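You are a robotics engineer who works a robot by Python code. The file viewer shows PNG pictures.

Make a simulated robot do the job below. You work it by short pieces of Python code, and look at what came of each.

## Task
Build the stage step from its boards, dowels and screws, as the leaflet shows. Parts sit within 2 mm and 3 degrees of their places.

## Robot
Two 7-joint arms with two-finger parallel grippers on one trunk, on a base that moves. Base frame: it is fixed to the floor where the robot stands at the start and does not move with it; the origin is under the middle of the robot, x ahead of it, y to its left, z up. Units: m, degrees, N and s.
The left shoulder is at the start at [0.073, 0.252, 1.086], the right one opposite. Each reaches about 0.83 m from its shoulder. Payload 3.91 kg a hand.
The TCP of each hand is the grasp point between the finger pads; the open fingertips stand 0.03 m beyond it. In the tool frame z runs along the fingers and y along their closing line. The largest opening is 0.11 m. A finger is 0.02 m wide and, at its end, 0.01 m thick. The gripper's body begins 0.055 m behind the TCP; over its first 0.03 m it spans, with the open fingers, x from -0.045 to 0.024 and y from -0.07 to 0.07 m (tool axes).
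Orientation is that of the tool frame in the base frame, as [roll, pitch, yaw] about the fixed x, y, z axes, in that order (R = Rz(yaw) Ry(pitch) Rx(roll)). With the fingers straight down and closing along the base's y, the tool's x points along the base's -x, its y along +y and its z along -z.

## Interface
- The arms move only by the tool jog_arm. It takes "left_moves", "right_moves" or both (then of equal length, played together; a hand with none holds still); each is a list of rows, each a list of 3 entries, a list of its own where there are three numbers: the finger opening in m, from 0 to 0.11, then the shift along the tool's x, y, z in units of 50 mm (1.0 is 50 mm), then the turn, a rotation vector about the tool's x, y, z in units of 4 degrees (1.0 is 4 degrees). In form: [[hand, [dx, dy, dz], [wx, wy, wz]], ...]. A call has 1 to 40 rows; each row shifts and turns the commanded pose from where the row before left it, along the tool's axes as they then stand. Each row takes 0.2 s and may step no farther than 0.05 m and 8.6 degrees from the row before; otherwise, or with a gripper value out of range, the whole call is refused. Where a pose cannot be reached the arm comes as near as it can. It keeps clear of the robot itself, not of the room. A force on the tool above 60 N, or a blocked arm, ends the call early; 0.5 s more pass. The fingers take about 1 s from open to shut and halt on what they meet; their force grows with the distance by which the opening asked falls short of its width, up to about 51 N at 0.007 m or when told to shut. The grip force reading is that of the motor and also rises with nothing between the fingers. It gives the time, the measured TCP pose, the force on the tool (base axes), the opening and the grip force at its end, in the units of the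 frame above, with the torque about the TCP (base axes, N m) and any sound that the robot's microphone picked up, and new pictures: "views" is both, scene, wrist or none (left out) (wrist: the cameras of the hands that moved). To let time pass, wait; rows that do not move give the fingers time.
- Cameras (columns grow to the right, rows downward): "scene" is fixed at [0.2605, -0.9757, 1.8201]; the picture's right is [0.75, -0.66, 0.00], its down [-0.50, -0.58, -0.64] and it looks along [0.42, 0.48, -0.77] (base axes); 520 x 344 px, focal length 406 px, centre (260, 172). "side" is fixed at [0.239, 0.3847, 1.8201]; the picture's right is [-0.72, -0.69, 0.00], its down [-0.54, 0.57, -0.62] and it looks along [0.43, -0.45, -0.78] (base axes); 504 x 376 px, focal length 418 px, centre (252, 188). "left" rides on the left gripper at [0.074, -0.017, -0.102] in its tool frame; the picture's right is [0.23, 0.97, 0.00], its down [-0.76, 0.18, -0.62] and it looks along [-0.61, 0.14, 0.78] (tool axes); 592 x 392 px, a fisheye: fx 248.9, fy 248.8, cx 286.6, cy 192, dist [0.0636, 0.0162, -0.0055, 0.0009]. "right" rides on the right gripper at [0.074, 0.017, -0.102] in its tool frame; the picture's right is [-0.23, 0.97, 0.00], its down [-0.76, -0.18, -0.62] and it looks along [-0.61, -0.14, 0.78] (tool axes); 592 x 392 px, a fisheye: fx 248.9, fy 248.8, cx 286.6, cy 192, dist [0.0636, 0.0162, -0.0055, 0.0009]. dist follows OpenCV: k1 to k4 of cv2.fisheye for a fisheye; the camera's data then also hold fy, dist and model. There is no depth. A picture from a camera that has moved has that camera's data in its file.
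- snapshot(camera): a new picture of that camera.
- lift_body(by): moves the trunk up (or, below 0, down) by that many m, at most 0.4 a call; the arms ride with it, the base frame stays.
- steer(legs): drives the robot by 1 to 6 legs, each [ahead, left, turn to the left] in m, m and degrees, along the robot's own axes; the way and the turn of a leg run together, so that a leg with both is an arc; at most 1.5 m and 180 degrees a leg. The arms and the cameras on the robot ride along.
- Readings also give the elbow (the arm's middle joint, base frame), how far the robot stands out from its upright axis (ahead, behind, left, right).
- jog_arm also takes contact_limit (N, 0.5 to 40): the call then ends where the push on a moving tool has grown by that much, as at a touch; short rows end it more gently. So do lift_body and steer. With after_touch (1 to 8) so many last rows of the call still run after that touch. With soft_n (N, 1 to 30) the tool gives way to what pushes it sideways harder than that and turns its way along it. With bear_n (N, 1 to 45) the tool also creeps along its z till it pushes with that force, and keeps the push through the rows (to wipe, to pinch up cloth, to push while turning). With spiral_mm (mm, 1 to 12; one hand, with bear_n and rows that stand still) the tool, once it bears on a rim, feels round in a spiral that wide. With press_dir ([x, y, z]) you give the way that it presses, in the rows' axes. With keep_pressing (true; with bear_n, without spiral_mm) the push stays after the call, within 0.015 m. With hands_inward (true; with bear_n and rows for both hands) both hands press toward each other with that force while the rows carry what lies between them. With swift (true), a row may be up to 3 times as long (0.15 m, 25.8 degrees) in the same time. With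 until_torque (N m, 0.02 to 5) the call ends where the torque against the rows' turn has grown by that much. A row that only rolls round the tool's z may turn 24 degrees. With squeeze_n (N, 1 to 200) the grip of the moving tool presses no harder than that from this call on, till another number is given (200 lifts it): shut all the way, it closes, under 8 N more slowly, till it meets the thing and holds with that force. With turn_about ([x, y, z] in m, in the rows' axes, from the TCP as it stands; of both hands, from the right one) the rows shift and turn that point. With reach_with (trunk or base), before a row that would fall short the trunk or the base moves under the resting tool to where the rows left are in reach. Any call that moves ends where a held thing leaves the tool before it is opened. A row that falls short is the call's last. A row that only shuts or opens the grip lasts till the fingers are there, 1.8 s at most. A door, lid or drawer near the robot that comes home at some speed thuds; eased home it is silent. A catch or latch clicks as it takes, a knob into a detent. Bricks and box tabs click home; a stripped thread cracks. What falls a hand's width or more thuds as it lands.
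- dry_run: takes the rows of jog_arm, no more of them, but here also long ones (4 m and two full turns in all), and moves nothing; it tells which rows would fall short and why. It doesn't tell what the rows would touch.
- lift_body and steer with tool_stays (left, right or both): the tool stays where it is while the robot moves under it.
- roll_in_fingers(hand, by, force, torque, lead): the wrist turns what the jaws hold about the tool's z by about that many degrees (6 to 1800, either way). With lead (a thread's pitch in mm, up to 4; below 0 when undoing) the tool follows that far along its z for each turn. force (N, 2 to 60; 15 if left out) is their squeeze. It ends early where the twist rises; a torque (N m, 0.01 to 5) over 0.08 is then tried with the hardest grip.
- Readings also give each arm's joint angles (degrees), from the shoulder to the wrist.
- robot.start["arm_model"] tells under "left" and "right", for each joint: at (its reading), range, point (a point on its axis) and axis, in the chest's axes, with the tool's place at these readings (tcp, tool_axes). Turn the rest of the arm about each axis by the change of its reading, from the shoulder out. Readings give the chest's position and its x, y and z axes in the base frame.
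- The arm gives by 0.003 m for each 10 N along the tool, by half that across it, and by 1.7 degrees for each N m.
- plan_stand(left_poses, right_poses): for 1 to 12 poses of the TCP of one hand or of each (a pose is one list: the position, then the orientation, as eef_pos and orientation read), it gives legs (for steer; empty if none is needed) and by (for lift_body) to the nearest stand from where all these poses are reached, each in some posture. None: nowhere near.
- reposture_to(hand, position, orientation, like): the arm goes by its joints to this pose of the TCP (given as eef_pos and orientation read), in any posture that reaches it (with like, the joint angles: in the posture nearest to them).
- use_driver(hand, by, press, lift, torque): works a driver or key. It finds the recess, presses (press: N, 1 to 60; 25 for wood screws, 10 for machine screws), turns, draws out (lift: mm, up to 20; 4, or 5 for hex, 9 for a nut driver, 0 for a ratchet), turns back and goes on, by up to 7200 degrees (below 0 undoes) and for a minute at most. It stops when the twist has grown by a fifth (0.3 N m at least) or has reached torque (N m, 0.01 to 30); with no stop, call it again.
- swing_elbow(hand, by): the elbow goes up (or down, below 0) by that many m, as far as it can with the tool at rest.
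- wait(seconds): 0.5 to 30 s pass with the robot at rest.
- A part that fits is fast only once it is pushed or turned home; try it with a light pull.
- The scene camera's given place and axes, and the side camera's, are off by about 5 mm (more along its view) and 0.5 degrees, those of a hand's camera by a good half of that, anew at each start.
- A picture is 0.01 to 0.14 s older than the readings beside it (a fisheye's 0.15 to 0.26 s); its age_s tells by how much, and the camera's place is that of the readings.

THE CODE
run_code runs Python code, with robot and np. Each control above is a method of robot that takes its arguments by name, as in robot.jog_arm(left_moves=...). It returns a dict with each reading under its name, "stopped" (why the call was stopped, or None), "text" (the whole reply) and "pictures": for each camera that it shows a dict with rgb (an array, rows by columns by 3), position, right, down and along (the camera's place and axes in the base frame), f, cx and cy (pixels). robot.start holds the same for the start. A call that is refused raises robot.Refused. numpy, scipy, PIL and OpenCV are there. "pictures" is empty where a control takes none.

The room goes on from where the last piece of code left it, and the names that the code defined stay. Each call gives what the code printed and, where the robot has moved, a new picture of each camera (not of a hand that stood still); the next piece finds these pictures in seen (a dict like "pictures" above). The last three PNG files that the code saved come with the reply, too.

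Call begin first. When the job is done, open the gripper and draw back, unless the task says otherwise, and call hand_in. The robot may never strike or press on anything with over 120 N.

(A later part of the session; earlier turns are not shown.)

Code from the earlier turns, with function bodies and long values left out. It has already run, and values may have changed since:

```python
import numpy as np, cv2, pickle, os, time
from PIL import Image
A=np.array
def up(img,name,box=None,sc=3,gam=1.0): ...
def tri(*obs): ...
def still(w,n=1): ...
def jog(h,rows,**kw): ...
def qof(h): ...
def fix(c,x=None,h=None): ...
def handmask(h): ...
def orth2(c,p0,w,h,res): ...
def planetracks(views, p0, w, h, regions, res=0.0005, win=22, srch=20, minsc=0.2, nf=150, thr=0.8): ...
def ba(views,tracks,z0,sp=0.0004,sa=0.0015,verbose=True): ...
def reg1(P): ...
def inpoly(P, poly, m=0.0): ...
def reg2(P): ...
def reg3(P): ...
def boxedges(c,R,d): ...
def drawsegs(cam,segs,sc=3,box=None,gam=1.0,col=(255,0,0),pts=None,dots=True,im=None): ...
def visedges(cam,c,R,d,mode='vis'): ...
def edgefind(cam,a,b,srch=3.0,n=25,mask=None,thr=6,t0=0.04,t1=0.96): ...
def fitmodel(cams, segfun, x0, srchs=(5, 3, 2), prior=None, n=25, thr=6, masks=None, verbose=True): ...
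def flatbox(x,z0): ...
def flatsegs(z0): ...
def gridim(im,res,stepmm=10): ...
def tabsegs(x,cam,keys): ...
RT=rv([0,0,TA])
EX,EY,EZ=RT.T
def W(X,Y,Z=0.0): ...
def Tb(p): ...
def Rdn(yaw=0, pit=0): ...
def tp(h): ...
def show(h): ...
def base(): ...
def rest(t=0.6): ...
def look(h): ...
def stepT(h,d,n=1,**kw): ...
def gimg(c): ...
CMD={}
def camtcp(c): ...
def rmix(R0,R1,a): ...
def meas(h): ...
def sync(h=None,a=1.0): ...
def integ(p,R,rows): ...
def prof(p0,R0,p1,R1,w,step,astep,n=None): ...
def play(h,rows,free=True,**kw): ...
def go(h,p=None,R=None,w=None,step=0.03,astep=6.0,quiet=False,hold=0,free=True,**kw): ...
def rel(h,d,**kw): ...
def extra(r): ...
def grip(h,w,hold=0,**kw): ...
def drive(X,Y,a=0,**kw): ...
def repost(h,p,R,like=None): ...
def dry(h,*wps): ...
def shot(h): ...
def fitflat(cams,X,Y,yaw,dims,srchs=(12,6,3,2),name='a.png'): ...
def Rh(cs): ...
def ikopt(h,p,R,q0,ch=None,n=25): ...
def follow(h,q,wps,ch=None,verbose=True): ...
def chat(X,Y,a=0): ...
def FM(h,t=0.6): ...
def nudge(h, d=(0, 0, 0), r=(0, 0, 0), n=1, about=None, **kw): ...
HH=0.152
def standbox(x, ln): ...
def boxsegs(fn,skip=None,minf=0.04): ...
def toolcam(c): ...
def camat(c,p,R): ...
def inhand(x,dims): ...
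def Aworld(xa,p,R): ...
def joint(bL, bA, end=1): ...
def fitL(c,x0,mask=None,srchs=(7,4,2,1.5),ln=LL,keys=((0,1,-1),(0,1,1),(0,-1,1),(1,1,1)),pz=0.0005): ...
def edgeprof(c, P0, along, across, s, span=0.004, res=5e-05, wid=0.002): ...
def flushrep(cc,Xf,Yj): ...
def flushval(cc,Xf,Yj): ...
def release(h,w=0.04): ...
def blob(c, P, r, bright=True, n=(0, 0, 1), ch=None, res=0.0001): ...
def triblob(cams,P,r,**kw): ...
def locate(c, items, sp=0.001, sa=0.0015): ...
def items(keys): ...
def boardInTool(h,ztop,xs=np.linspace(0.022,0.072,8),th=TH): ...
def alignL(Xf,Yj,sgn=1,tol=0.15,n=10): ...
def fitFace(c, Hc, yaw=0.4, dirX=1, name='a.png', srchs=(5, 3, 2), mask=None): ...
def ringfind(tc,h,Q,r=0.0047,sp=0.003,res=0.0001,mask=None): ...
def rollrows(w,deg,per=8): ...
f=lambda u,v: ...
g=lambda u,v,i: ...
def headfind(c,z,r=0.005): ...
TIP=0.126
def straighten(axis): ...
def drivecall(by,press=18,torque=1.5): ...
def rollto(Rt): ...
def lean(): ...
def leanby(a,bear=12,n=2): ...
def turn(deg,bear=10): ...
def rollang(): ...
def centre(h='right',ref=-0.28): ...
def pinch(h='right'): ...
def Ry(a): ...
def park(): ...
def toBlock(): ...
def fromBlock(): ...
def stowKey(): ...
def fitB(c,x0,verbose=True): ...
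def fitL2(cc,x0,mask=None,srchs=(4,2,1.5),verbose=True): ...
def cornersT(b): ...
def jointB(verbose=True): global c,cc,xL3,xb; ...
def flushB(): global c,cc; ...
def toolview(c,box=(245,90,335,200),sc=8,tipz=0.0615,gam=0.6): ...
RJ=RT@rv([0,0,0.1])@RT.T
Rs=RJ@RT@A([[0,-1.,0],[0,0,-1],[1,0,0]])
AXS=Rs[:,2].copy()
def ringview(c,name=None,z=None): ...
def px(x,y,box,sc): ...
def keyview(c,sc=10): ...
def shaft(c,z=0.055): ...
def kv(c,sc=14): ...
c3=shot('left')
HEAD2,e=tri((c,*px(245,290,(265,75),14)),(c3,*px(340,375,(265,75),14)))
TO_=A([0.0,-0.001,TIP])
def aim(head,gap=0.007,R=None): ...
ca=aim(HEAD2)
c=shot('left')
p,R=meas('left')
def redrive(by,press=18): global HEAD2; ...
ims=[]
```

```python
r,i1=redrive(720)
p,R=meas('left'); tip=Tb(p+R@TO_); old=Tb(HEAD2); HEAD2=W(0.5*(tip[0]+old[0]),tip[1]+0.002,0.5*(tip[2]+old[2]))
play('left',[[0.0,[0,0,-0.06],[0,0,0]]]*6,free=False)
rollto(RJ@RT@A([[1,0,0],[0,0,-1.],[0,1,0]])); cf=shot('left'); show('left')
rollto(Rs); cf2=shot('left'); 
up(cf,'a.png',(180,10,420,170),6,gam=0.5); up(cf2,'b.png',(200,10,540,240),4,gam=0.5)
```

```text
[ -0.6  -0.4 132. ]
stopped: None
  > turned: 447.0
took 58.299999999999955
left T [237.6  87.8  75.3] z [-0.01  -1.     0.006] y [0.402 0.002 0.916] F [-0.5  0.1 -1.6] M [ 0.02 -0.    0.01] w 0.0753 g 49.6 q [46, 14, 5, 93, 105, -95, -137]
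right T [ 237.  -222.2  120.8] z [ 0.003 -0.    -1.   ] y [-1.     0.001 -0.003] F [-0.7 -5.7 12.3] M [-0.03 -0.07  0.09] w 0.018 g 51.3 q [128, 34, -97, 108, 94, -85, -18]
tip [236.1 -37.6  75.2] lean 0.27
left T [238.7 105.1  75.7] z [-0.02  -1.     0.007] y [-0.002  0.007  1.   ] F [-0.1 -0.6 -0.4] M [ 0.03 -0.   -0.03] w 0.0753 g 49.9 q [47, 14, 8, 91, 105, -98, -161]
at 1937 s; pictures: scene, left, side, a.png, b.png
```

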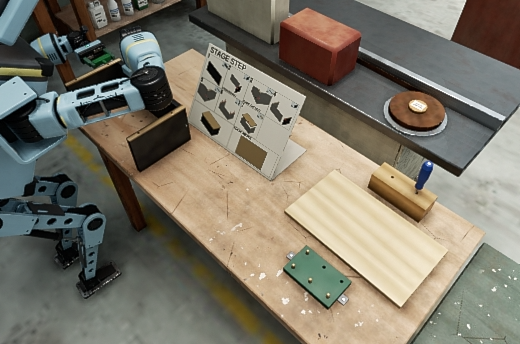

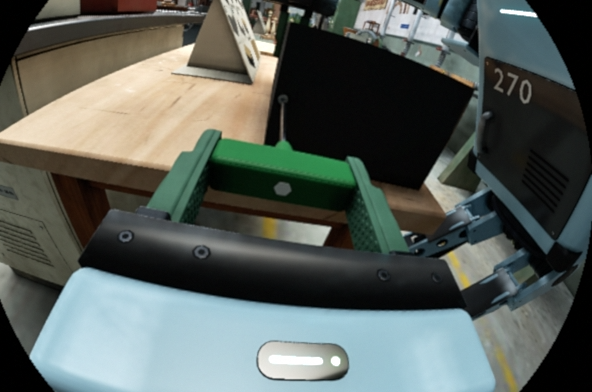

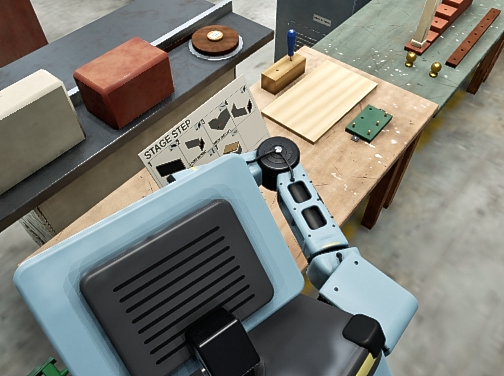

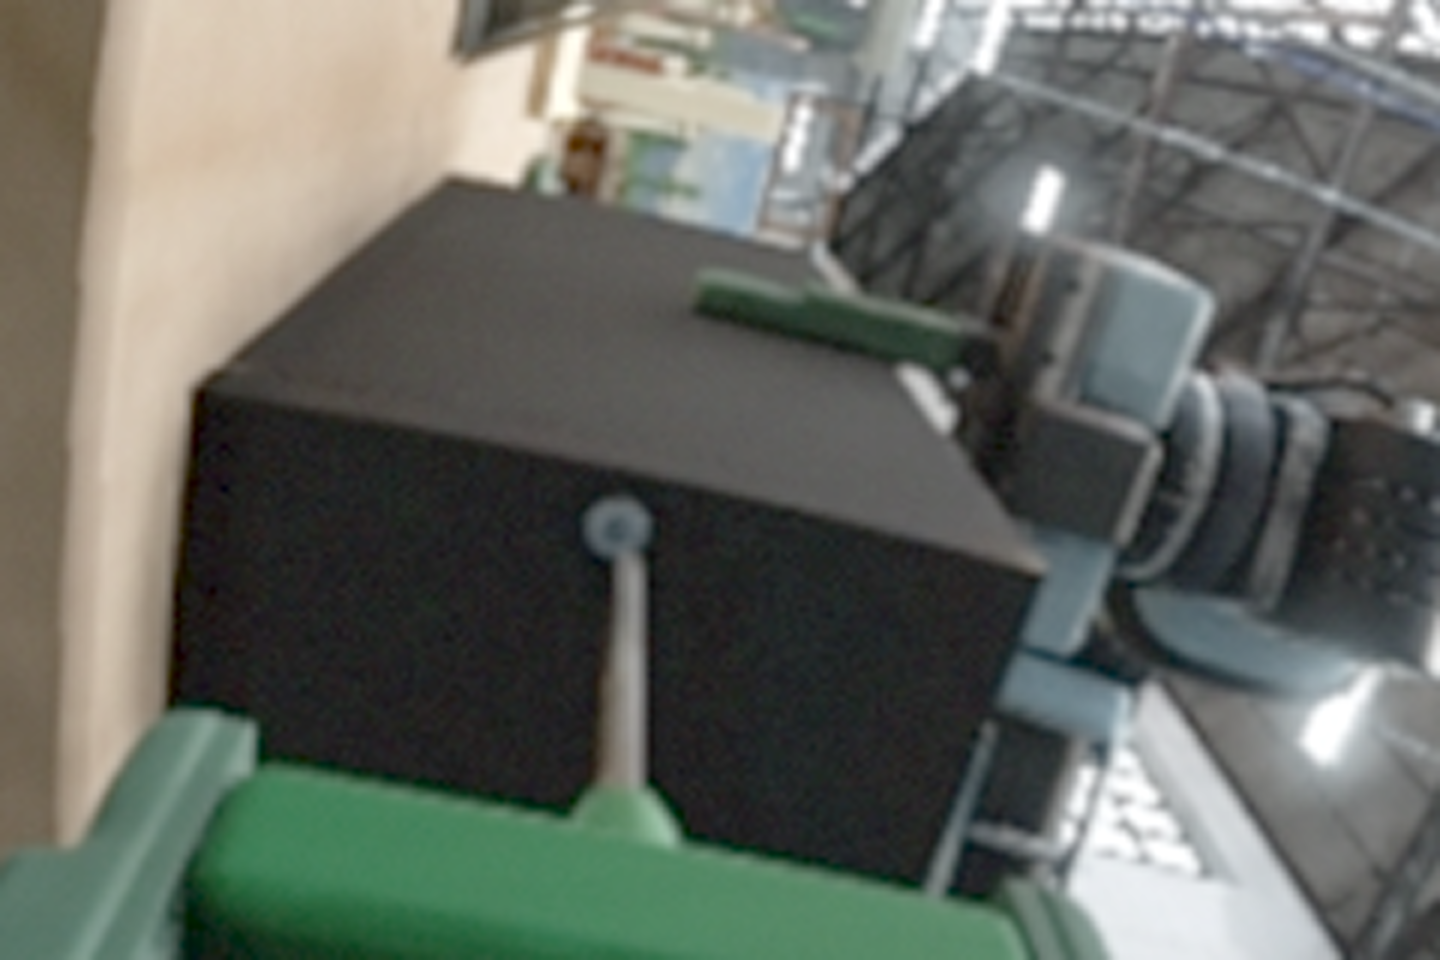

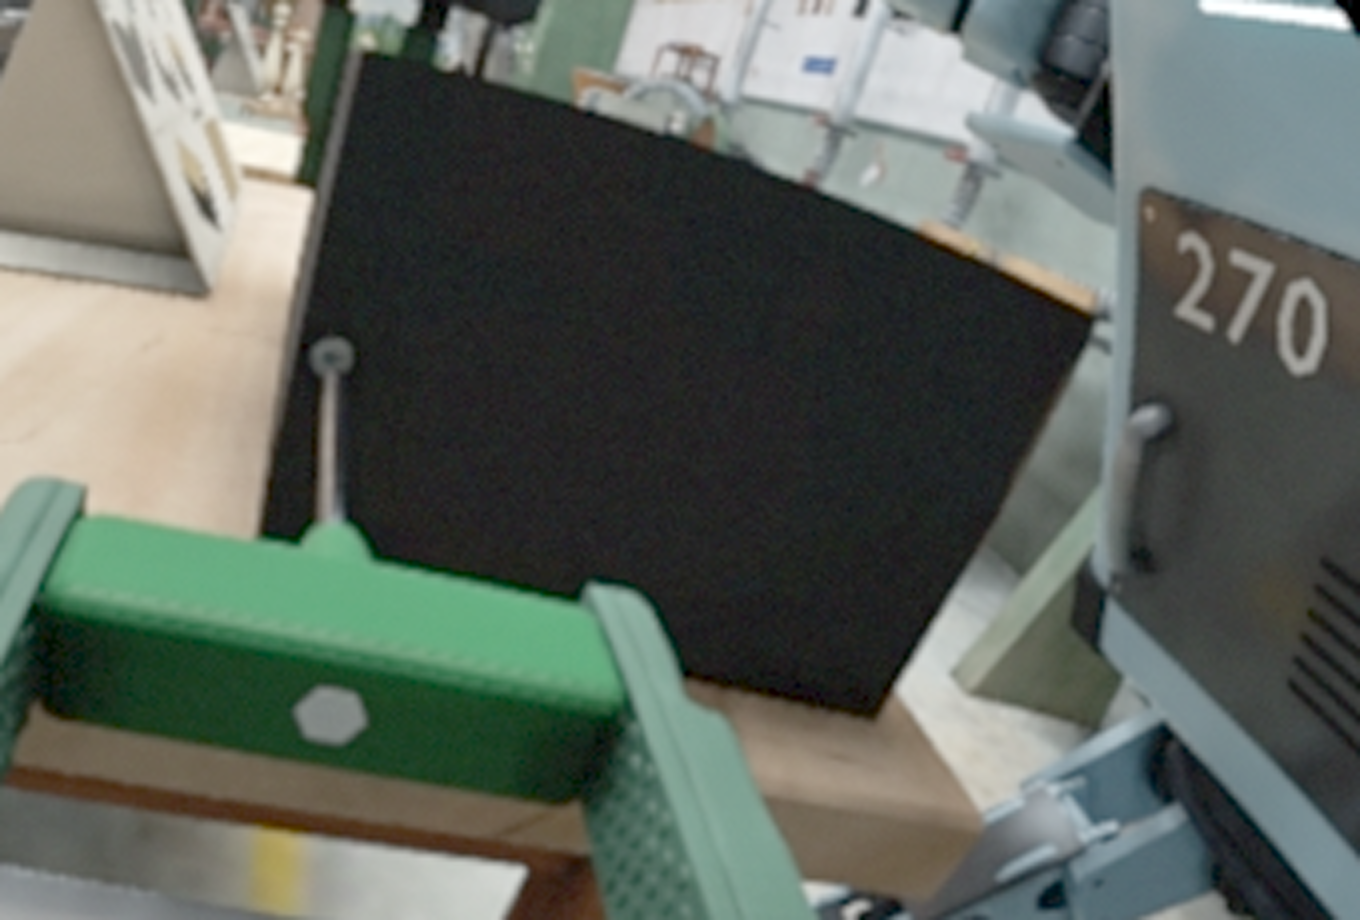

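```python
HEAD2,e=tri((cf,*px(617,526,(180,10),6)),(cf2,*px(331,357,(200,10),4))); print(np.round(Tb(HEAD2)*1000,1),e)
t=Tb(HEAD2); HEAD2=W(t[0],max(t[1],-0.041),t[2])
ca=aim(HEAD2); i1=kv(ca); Image.fromarray(i1).save('a.png')
r=drivecall(540); p,R=meas('left'); print('tip',np.round(Tb(p+R@TO_)*1000,1),'lean %.2f'%lean())
```

```text
[238.3 -39.4  74.7] [0.6, 0.6]
[ -0.4  -1.1 132.2]
stopped: None
  > turned: 537.0
took 49.799999999999955
left T [239.1  79.5  76. ] z [-0.006 -1.    -0.018] y [-0.998  0.007 -0.06 ] F [ 0.5 -0.4 -1.2] M [ 0.11 -0.01  0.04] w 0.0753 g 49.6 q [52, 39, -25, 94, 130, -69, 94]
right T [ 237.3 -223.7  120.9] z [ 0.009 -0.    -1.   ] y [-1.     0.004 -0.009] F [ 0.2 -5.9 12.6] M [ 0.02 -0.05 -0.03] w 0.018 g 51.2 q [128, 35, -97, 108, 94, -85, -17]
tip [239.6 -46.9  73.7] lean 0.41
at 1990 s; pictures: scene, left, side, a.png
```

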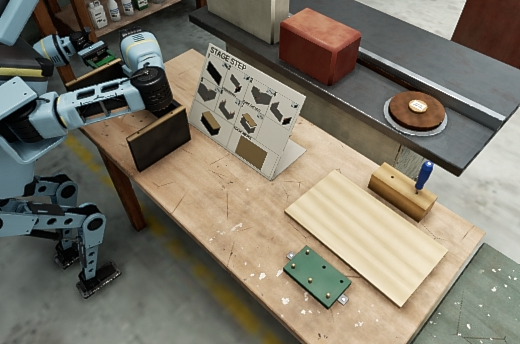

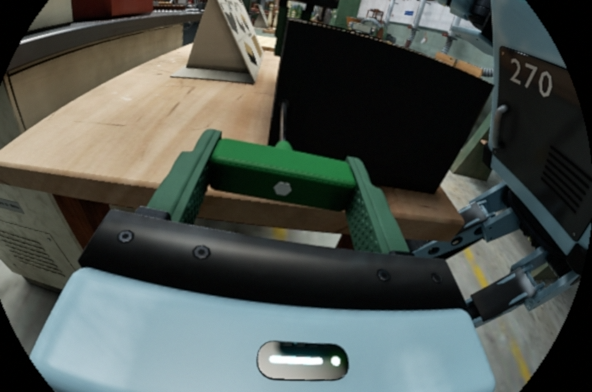

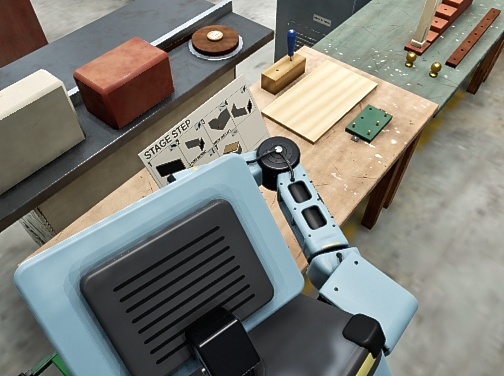

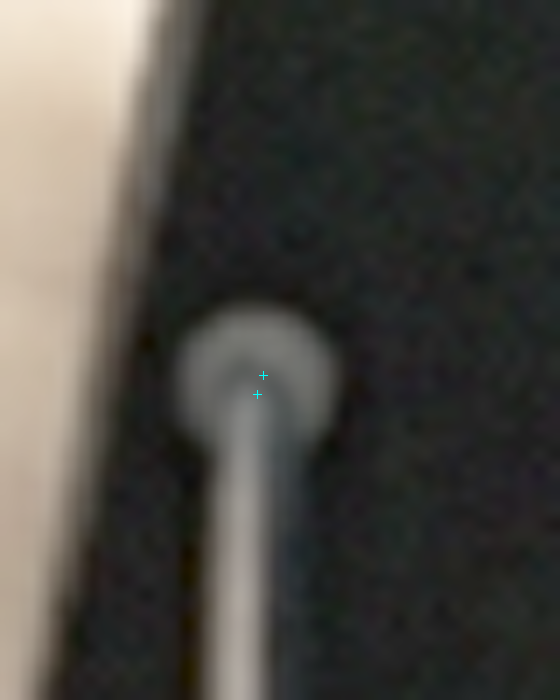

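```python
SAX=W(0.2375,-0.222,0.076); sync('right')
r=jog('right',still(0.0,4),bear_n=20,keep_pressing=True); extra(r); show('right')
tot=0
for i in range(20):
    tq,l=turn(12); tot+=12
    if abs(tq)>0.85 or qof('left')[6]<-150 or (i>1 and abs(tq)<0.2): break
print(tot)
```

```text
right T [ 237.3 -223.7  120.9] z [ 0.009 -0.    -1.   ] y [-1.     0.004 -0.009] F [-1.  -7.9 20.6] M [-0.03  0.01 -0.03] w 0.018 g 50.9 q [128, 35, -97, 108, 94, -85, -17]
q7 86 L [238.2  79.2  75.7] [-0.4  9.6 -1.2] [ 0.11  0.99 -0.06] w 0.0753 | R lean 0.42 [ -2.2 -10.1  19.8] [ 0.03 -0.01 -0.04]
12
at 1993 s; pictures: scene, left, side
```

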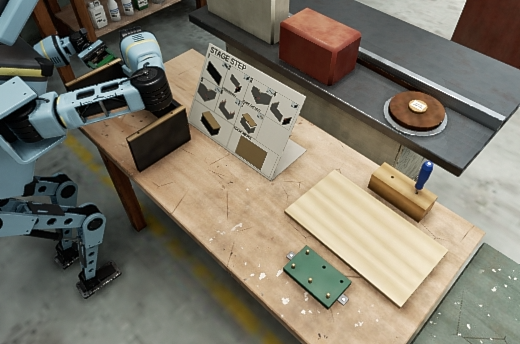

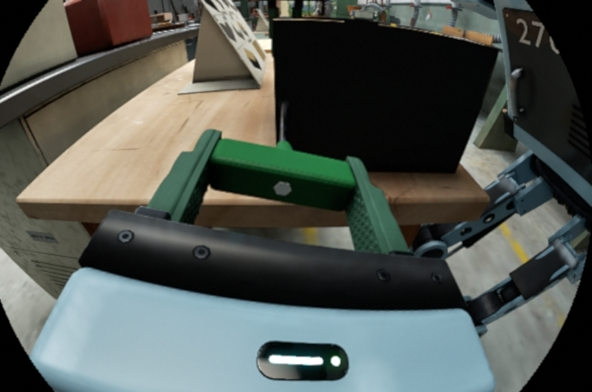

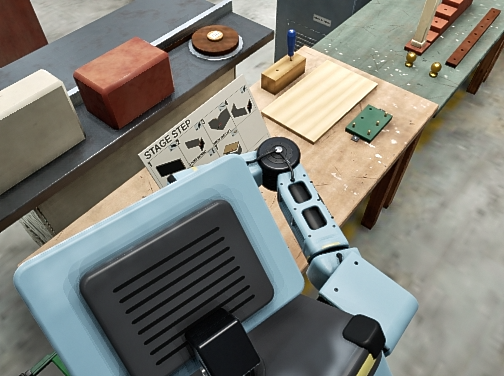

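```python
for i in range(6):
    tq,l=turn(4); tot+=4
    if abs(tq)>1.5: break
c=shot('left'); Image.fromarray(kv(c)).save('a.png')
```

```text
q7 82 L [238.6  79.1  75.2] [ 0.4  9.5 -2.3] [0.1  1.01 0.02] w 0.0753 | R lean 0.43 [-1.9 -9.9 21.5] [ 0.04 -0.02 -0.02]
q7 78 L [238.4  79.1  75.1] [ 0.   8.6 -0.7] [0.06 1.03 0.06] w 0.0753 | R lean 0.43 [-2.3 -9.5 20. ] [0.04 0.04 0.  ]
q7 75 L [238.5  79.   75.7] [-0.5  9.6 -0.3] [0.07 0.98 0.05] w 0.0753 | R lean 0.44 [ -1.6 -10.2  20.6] [ 0.01 -0.02 -0.01]
q7 71 L [239.4  78.8  76.1] [-0.3 10.9 -0.7] [0.08 0.99 0.01] w 0.0753 | R lean 0.45 [ -1.6 -10.8  20.9] [0.04 0.05 0.01]
q7 68 L [239.4  78.8  76. ] [ 0.7  9.9 -1.2] [0.07 1.05 0.03] w 0.0753 | R lean 0.49 [-1.4 -9.  19.9] [ 0.03  0.04 -0.01]
q7 64 L [239.4  78.8  76. ] [ 0.5  6.9 -0.9] [0.06 1.03 0.08] w 0.0753 | R lean 0.50 [ -1.6 -10.   20.3] [ 0.04 -0.01  0.  ]
[  0.7   1.1 117.1]
at 2001 s; pictures: scene, left, side, a.png
```

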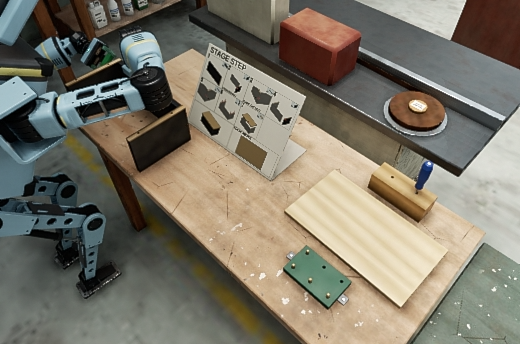

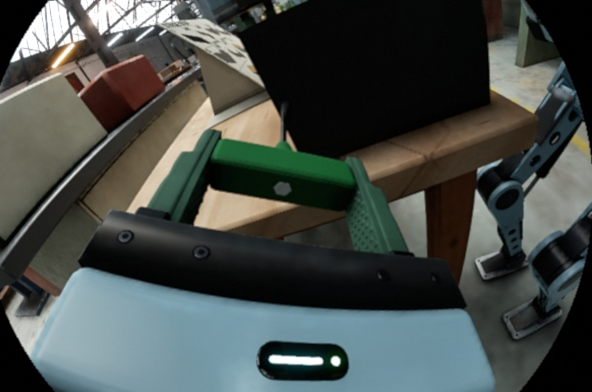

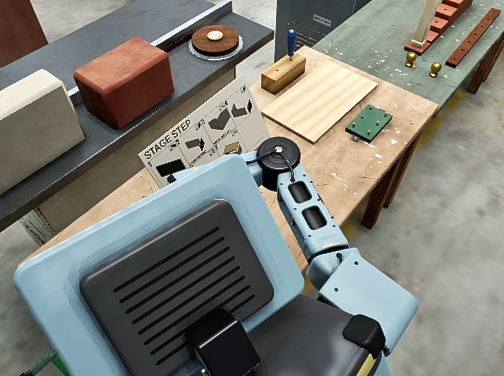

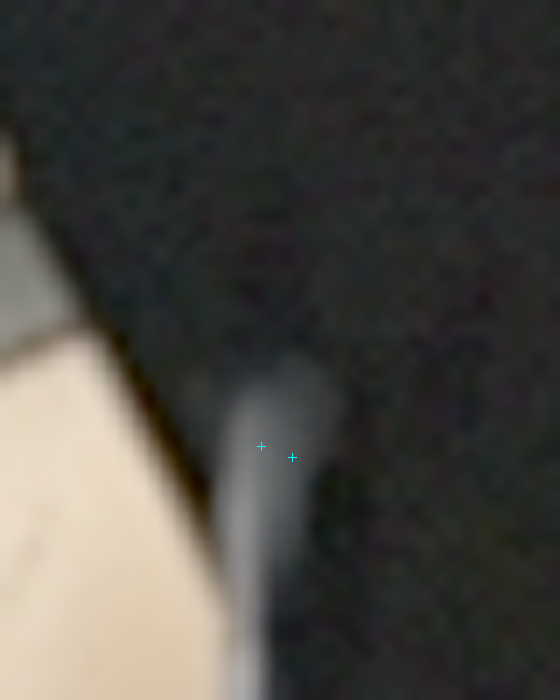

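```python
leanby(0.7,bear=20)
for i in range(26):
    tq,l=turn(9); tot+=9
    if abs(tq)>1.22 or qof('left')[6]<-150 or abs(tq)<0.4: break
print(tot); c=shot('left'); up(c,'a.png',(180,10,420,170),6,gam=0.5)
```

```text
lean 0.50 [-2.1 -9.7 20.8] [ 0.06 -0.17 -0.2 ] [ 237.2 -223.6  120.9] 0.018
q7 56 L [239.8  78.7  76.4] [-0.3 10.2 -1. ] [0.07 1.02 0.08] w 0.0753 | R lean 0.49 [-4.8 -9.6 20.3] [ 0.02 -0.57 -0.2 ]
q7 47 L [238.8  79.6  75.8] [ 1.3 10.1 -0.8] [0.05 0.98 0.19] w 0.0753 | R lean 0.49 [ -5.3 -10.3  21. ] [-0.02 -0.45 -0.17]
q7 39 L [239.   79.5  76.1] [ 1.3 10.6 -0.9] [0.08 1.09 0.16] w 0.0753 | R lean 0.42 [ -4.3 -11.   19.3] [ 0.28 -0.87 -0.22]
q7 31 L [239.8  78.1  77.4] [ 1.8 11.2 -0.7] [0.03 1.01 0.13] w 0.0753 | R lean 0.43 [ -5.5 -10.6  21.4] [ 0.13 -0.63 -0.13]
q7 22 L [239.9  78.   76.9] [ 1.2  9.6 -0.1] [-0.07  1.04  0.17] w 0.0753 | R lean 0.43 [ -5.  -10.4  20.9] [-0.02 -0.59 -0.15]
q7 14 L [240.3  77.9  77.5] [ 0.5 10.8 -0.7] [0.03 0.97 0.07] w 0.0753 | R lean 0.50 [ -5.1 -11.2  19.9] [ 0.02 -0.58 -0.13]
q7 5 L [239.5  77.9  77.6] [ 1.3 10.3  0.4] [-0.1   1.11  0.16] w 0.0753 | R lean 0.44 [ -6.1 -10.5  18.5] [ 0.3  -0.81 -0.16]
q7 -3 L [238.7  78.1  77.9] [ 1.6  9.9 -0.6] [0.04 1.04 0.27] w 0.0753 | R lean 0.50 [-3.8 -8.2 17.7] [ 0.1  -0.69 -0.21]
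q7 -12 L [239.   78.   76.8] [ 1.  10.6 -1.4] [-0.01  1.09  0.13] w 0.0753 | R lean 0.51 [ -3.2 -10.1  18.2] [ 0.48 -0.95 -0.12]
q7 -20 L [238.8  77.4  75.9] [1.8 9.4 0.8] [-0.16  1.09  0.23] w 0.0753 | R lean 0.44 [ -3.8 -10.6  19.4] [ 0.34 -0.9  -0.21]
q7 -29 L [238.2  76.4  77.9] [1.7 9.4 0.7] [-0.18  1.1   0.2 ] w 0.0753 | R lean 0.51 [-2.9 -9.3 19. ] [ 0.02 -0.63 -0.08]
q7 -37 L [239.3  77.5  77.8] [ 1.   9.6 -0.1] [-0.14  1.61  0.13] w 0.0753 | R lean 0.52 [-3.  -9.6 20.3] [ 0.06 -0.64 -0.12]
144
at 2021 s; pictures: scene, left, side, a.png
```

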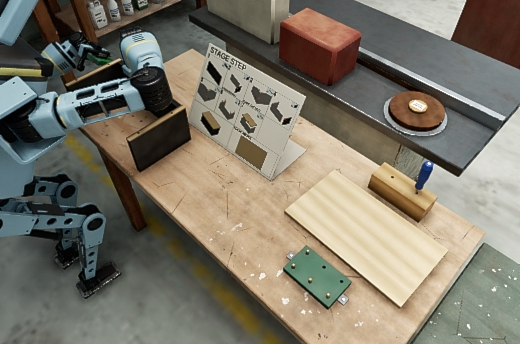

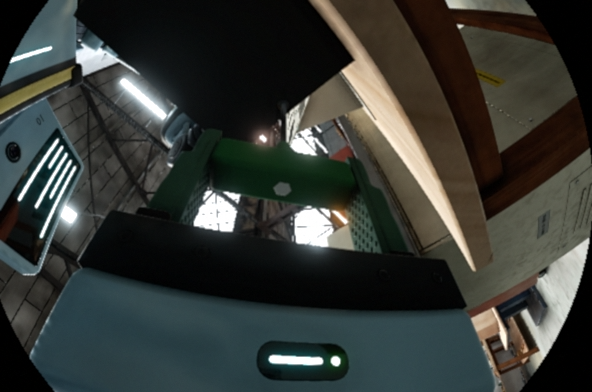

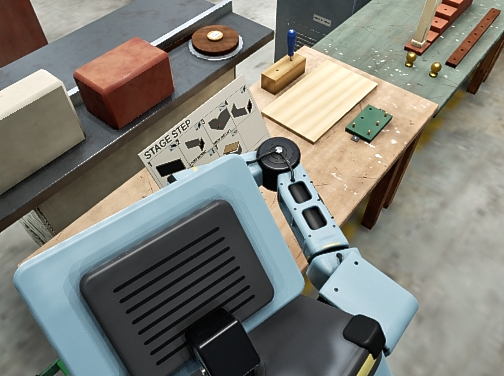

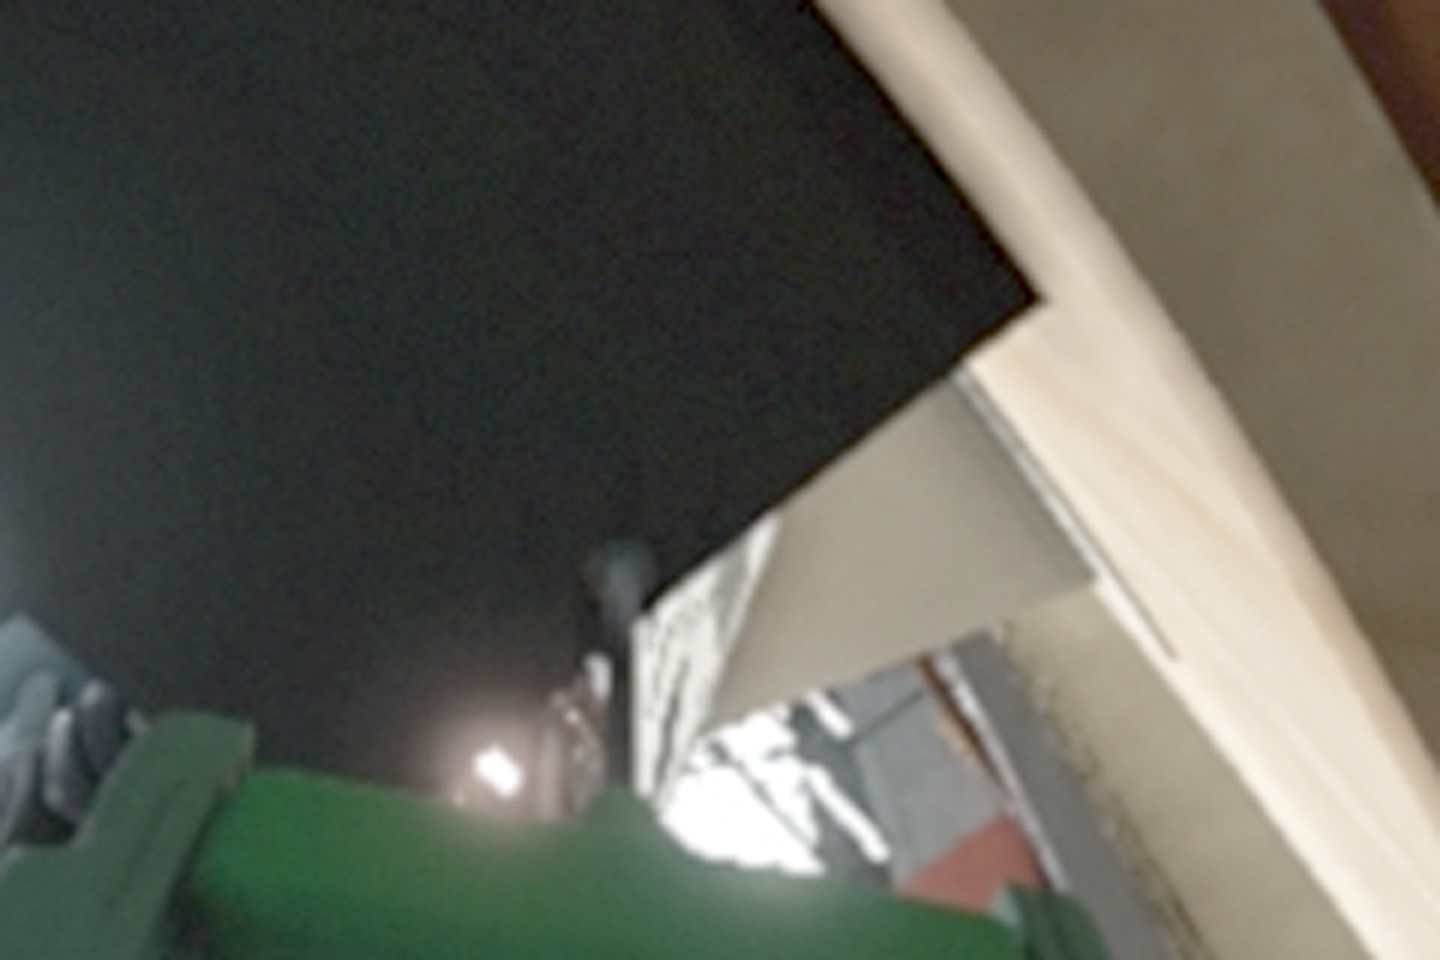

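```python
tq,l=turn(3)
leanby(-0.5,bear=15)
tq,l=turn(-3,bear=3)
play('left',[[0.0,[0,0,-0.06],[0,0,0]]]*6,free=False); show('left')
rollto(RJ@RT@A([[1,0,0],[0,0,-1.],[0,1,0]])); cf=shot('left'); show('left')
rollto(Rs); cf2=shot('left'); show('right')
up(cf,'a.png',(180,10,420,170),6,gam=0.5); up(cf2,'b.png',(200,10,540,240),4,gam=0.5)
```

```text
q7 -40 L [239.2  77.5  77.3] [ 0.9 10.5  1.3] [-0.21  1.73  0.18] w 0.0753 | R lean 0.52 [ -4.  -10.8  20.3] [-0.02 -0.68 -0.21]
lean 0.52 [-3.3 -8.4 13.7] [ 0.01 -0.33 -0.22] [ 237.3 -223.5  120.7] 0.018
q7 -39 L [239.7  77.5  77.4] [1.1 3.6 1. ] [-0.15  0.53  0.15] w 0.0753 | R lean 0.52 [-2.6 -7.4 15.6] [-0.04 -0.24 -0.22]
left T [240.6  95.3  76.7] z [-0.009 -1.    -0.017] y [ 0.845  0.001 -0.534] F [ 0.1 -0.4 -0.2] M [ 0.04 -0.01  0.  ] w 0.0753 g 49.4 q [47, 24, -3, 92, 113, -86, -41]
left T [238.7  94.9  75.9] z [-0.002 -1.    -0.017] y [-0.012 -0.017  1.   ] F [ 0.5  0.6 -1.1] M [ 0.03 -0.    0.01] w 0.0753 g 49.0 q [47, 14, 7, 93, 103, -96, -160]
right T [ 237.2 -219.5  121.4] z [ 0.009 -0.002 -1.   ] y [-1.    -0.004 -0.009] F [ 0.9 -1.6 15.4] M [-0.05 -0.14  0.03] w 0.018 g 51.1 q [128, 34, -97, 108, 94, -85, -18]
at 2035 s; pictures: scene, left, side, a.png, b.png
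```

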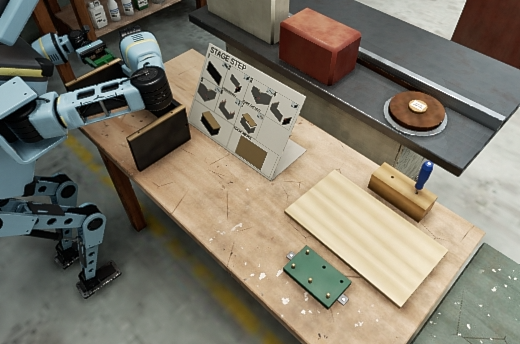

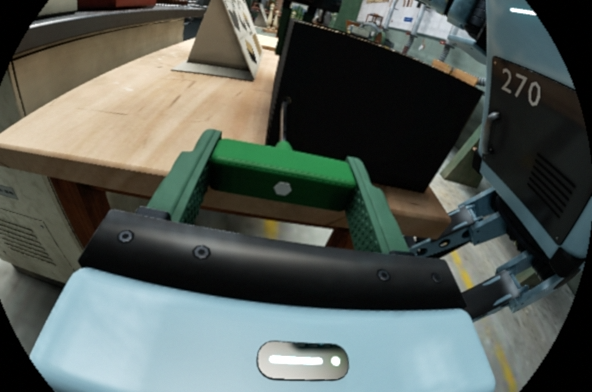

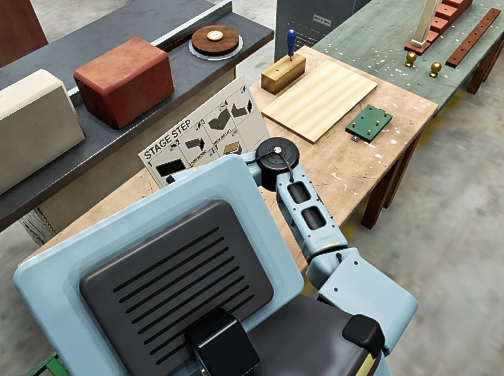

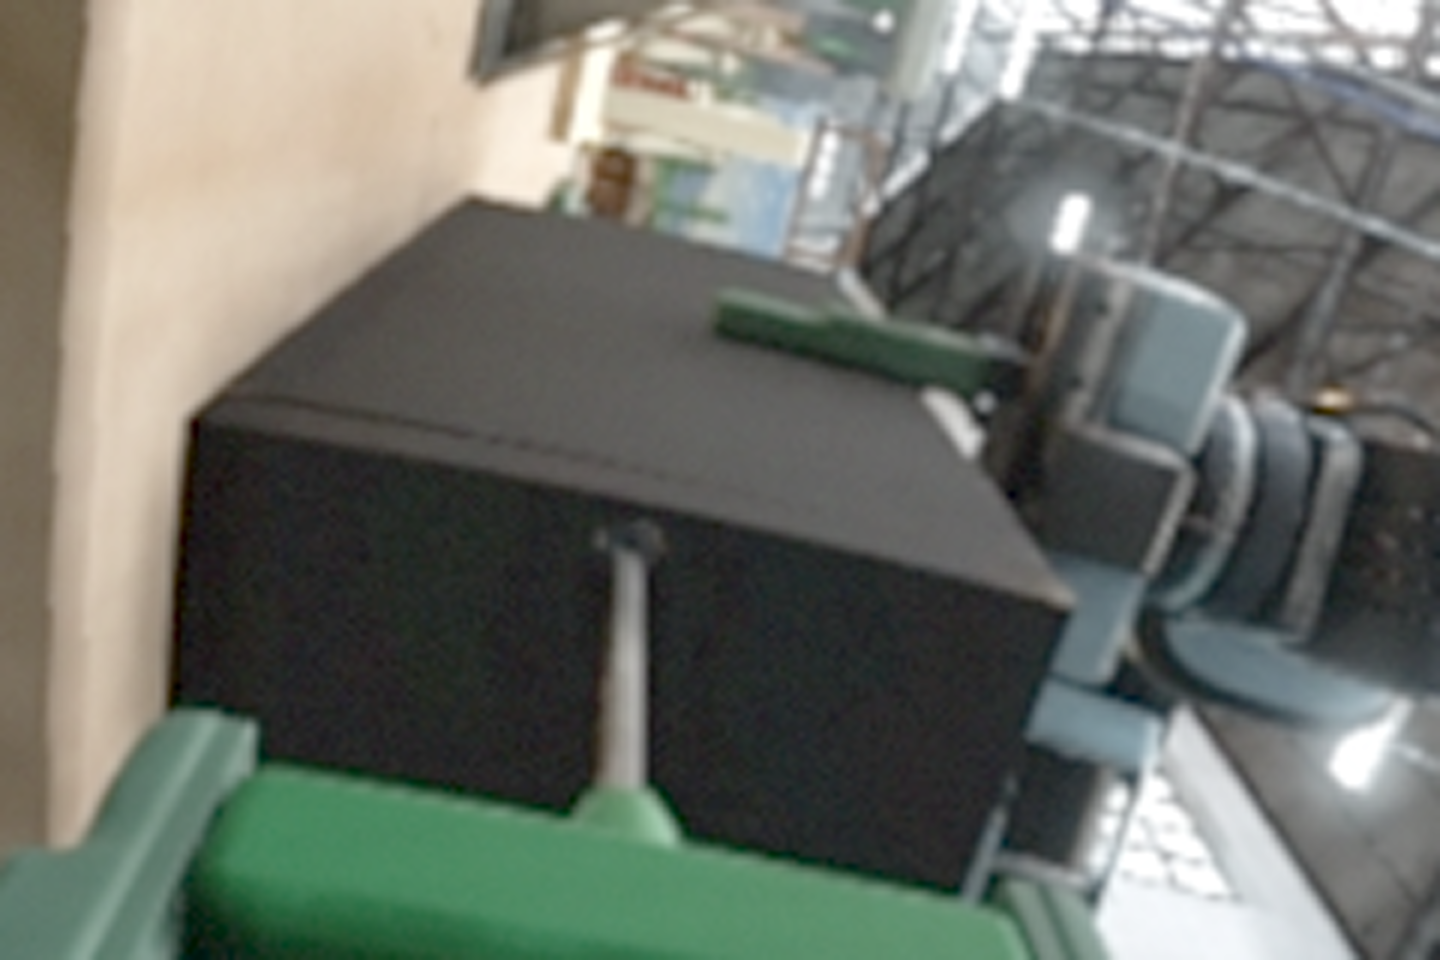

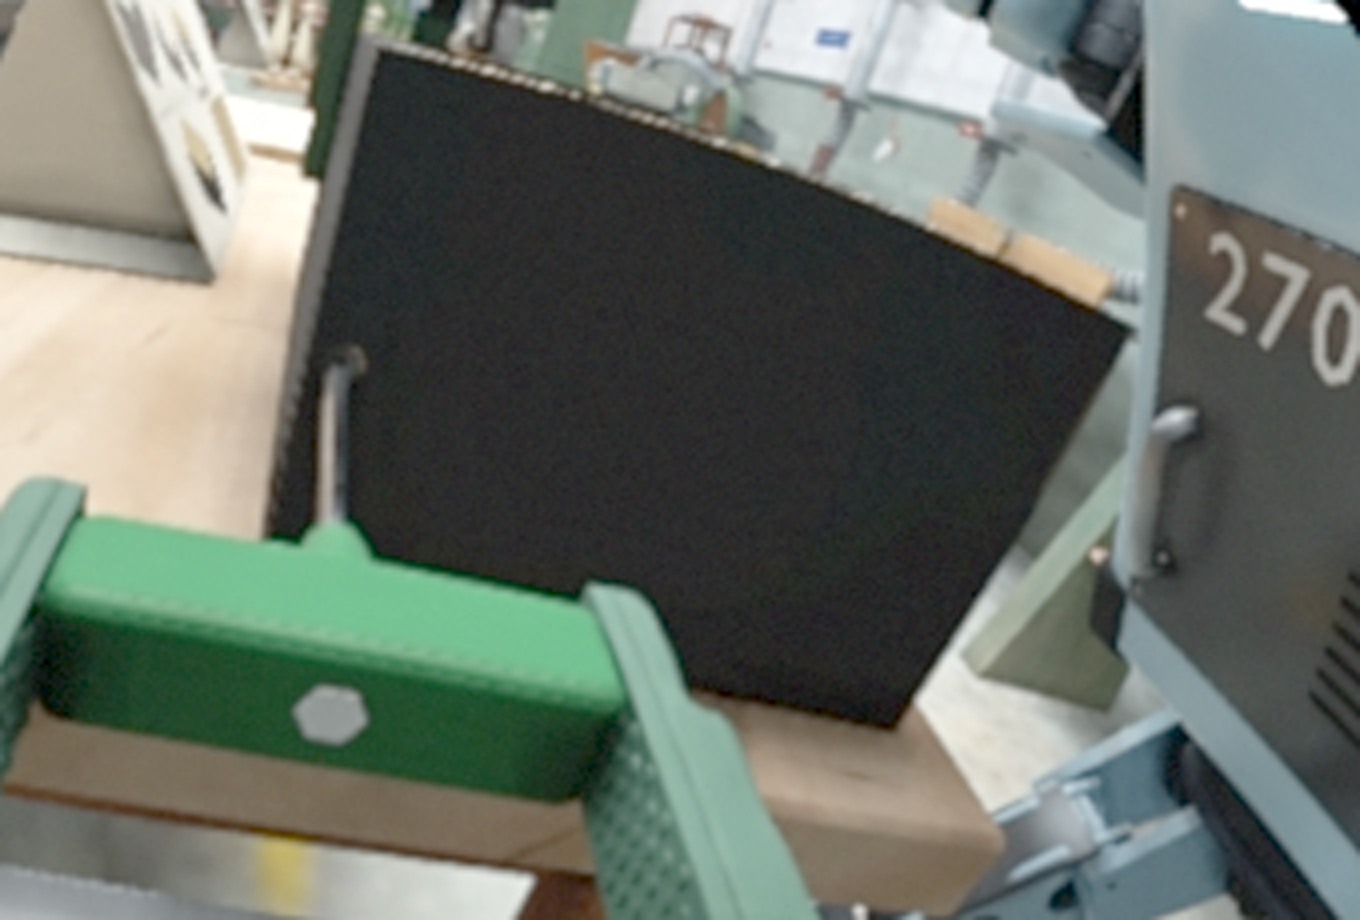

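```python
go('left',W(0.236,0.17,0.10),Rs,quiet=True)
sync('right'); r=jog('right',still(0.0,3),bear_n=2); sync('right'); show('right')
release('right'); sync('right'); c,a,b=boardInTool('right',Tb(CMD['right'][0])[2]-HH)
rel('right',[0,0,0.07],step=0.012,quiet=True); rel('right',[0,0,0.05],quiet=True)
go('right',W(0.20,-0.20,0.25),Rdn(180),astep=8)
dry('right',(W(0.205,-0.07,0.20),Rdn(180))); dry('right',(W(0.205,-0.42,0.20),Rdn(180)))
```

```text
right T [ 237.2 -219.5  121.4] z [ 0.009 -0.002 -1.   ] y [-1.    -0.004 -0.009] F [1.1 2.6 1.4] M [-0.06 -0.41 -0.01] w 0.018 g 50.8 q [128, 34, -97, 108, 94, -85, -17]
right T [ 237.4 -220.6  119.3] z [-0.003 -0.    -1.   ] y [-1.    -0.003  0.003] F [-0.1 -1.2 -0.6] M [-0.02  0.02  0.01] w 0.0398 g 0.0 q [128, 34, -97, 107, 94, -85, -18]
edges [-1.62 -1.48 -1.55 -1.5  -1.41 -1.43 -1.47 -1.4 ] [-3.55 -0.6  -0.72 -0.57 -0.52 -0.55 -0.48 -0.52]
go err 2.4mm 0.3deg right T [ 200.8 -198.6  248.3] z [ 0.003 -0.003 -1.   ] y [-0.001 -1.     0.003] F [-0.4  0.  -0.6] M [ 0.01 -0.04  0.  ] w 0.0398 g 0.0 q [133, 31, -80, 109, 105, -102, -100]
2 every row is in reach
3 every row is in reach
at 2046 s; pictures: scene, right, left, side
```

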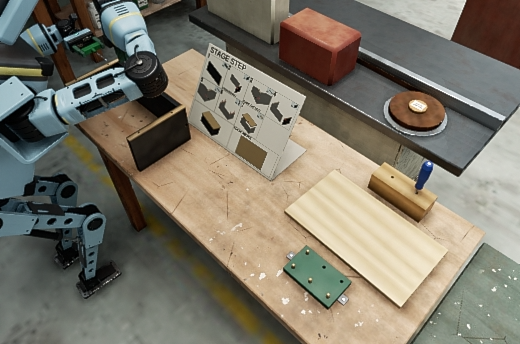

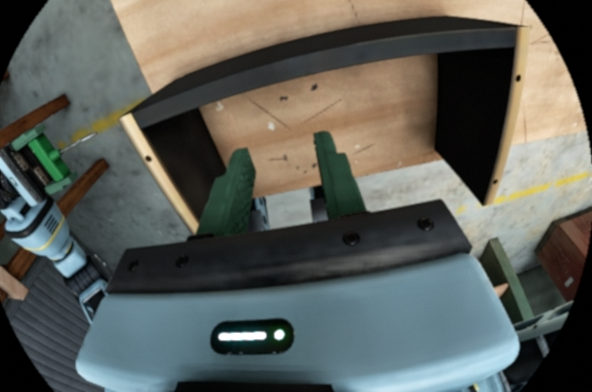

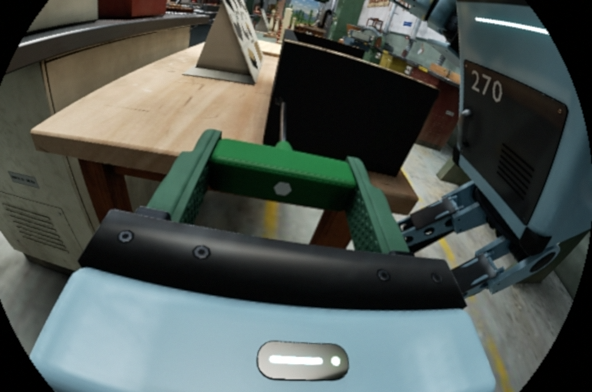

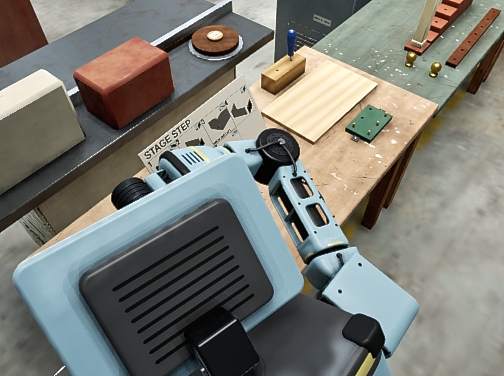

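```python
def flushg(cc,Xf,Yj,sg):
    # side minus long board along +X, at bottom and top; sg=+1 for the joint at the left (side at +Y)
    f=lambda z,sp,s:edgeprof(cc,W(Xf,Yj,z),EY*sg,EX,s,sp)
    sL=np.linspace(-0.05,-0.008,8); sA=A([0.005,0.009,0.013]); out=[]
    for z,sp in((0,0.004),(HH,0.003)):
        a=f(z,sp,sL); pf=np.polyfit(sL,a,1); b=f(z,sp,sA); out.append(float(np.round(np.mean(b-np.polyval(pf,sA)),2))); print(a,b)
    return out
go('right',W(0.195,-0.075,0.19),Rdn(180),quiet=True); jB=shot('right'); print(flushg(jB,0.2455,-0.0625,1))
go('right',W(0.195,-0.25,0.21),Rdn(180),quiet=True)
go('right',W(0.195,-0.425,0.19),Rdn(180),quiet=True); jA=shot('right'); print(flushg(jA,0.2455,-0.4255,-1))
up(jB,'a.png',(190,0,370,130),8,gam=0.5); up(jA,'b.png',(200,0,380,130),8,gam=0.5)
```

```text
[2.85 2.92 2.92 2.8  2.84 2.87 2.86 2.87] [2.24 2.25 2.2 ]
[0.75 0.63 0.73 0.8  0.69 0.67 0.72 0.62] [1.68 1.77 1.73]
[-0.62, 1.08]
[3.26 3.24 3.24 3.22 3.26 3.26 3.27 3.26] [3.11 3.09 3.08]
[1.92 2.   1.89 1.94 1.97 1.96 1.92 2.08] [2.52 2.53 2.52]
[-0.18, 0.49]
at 2052 s; pictures: scene, right, side, a.png, b.png
```

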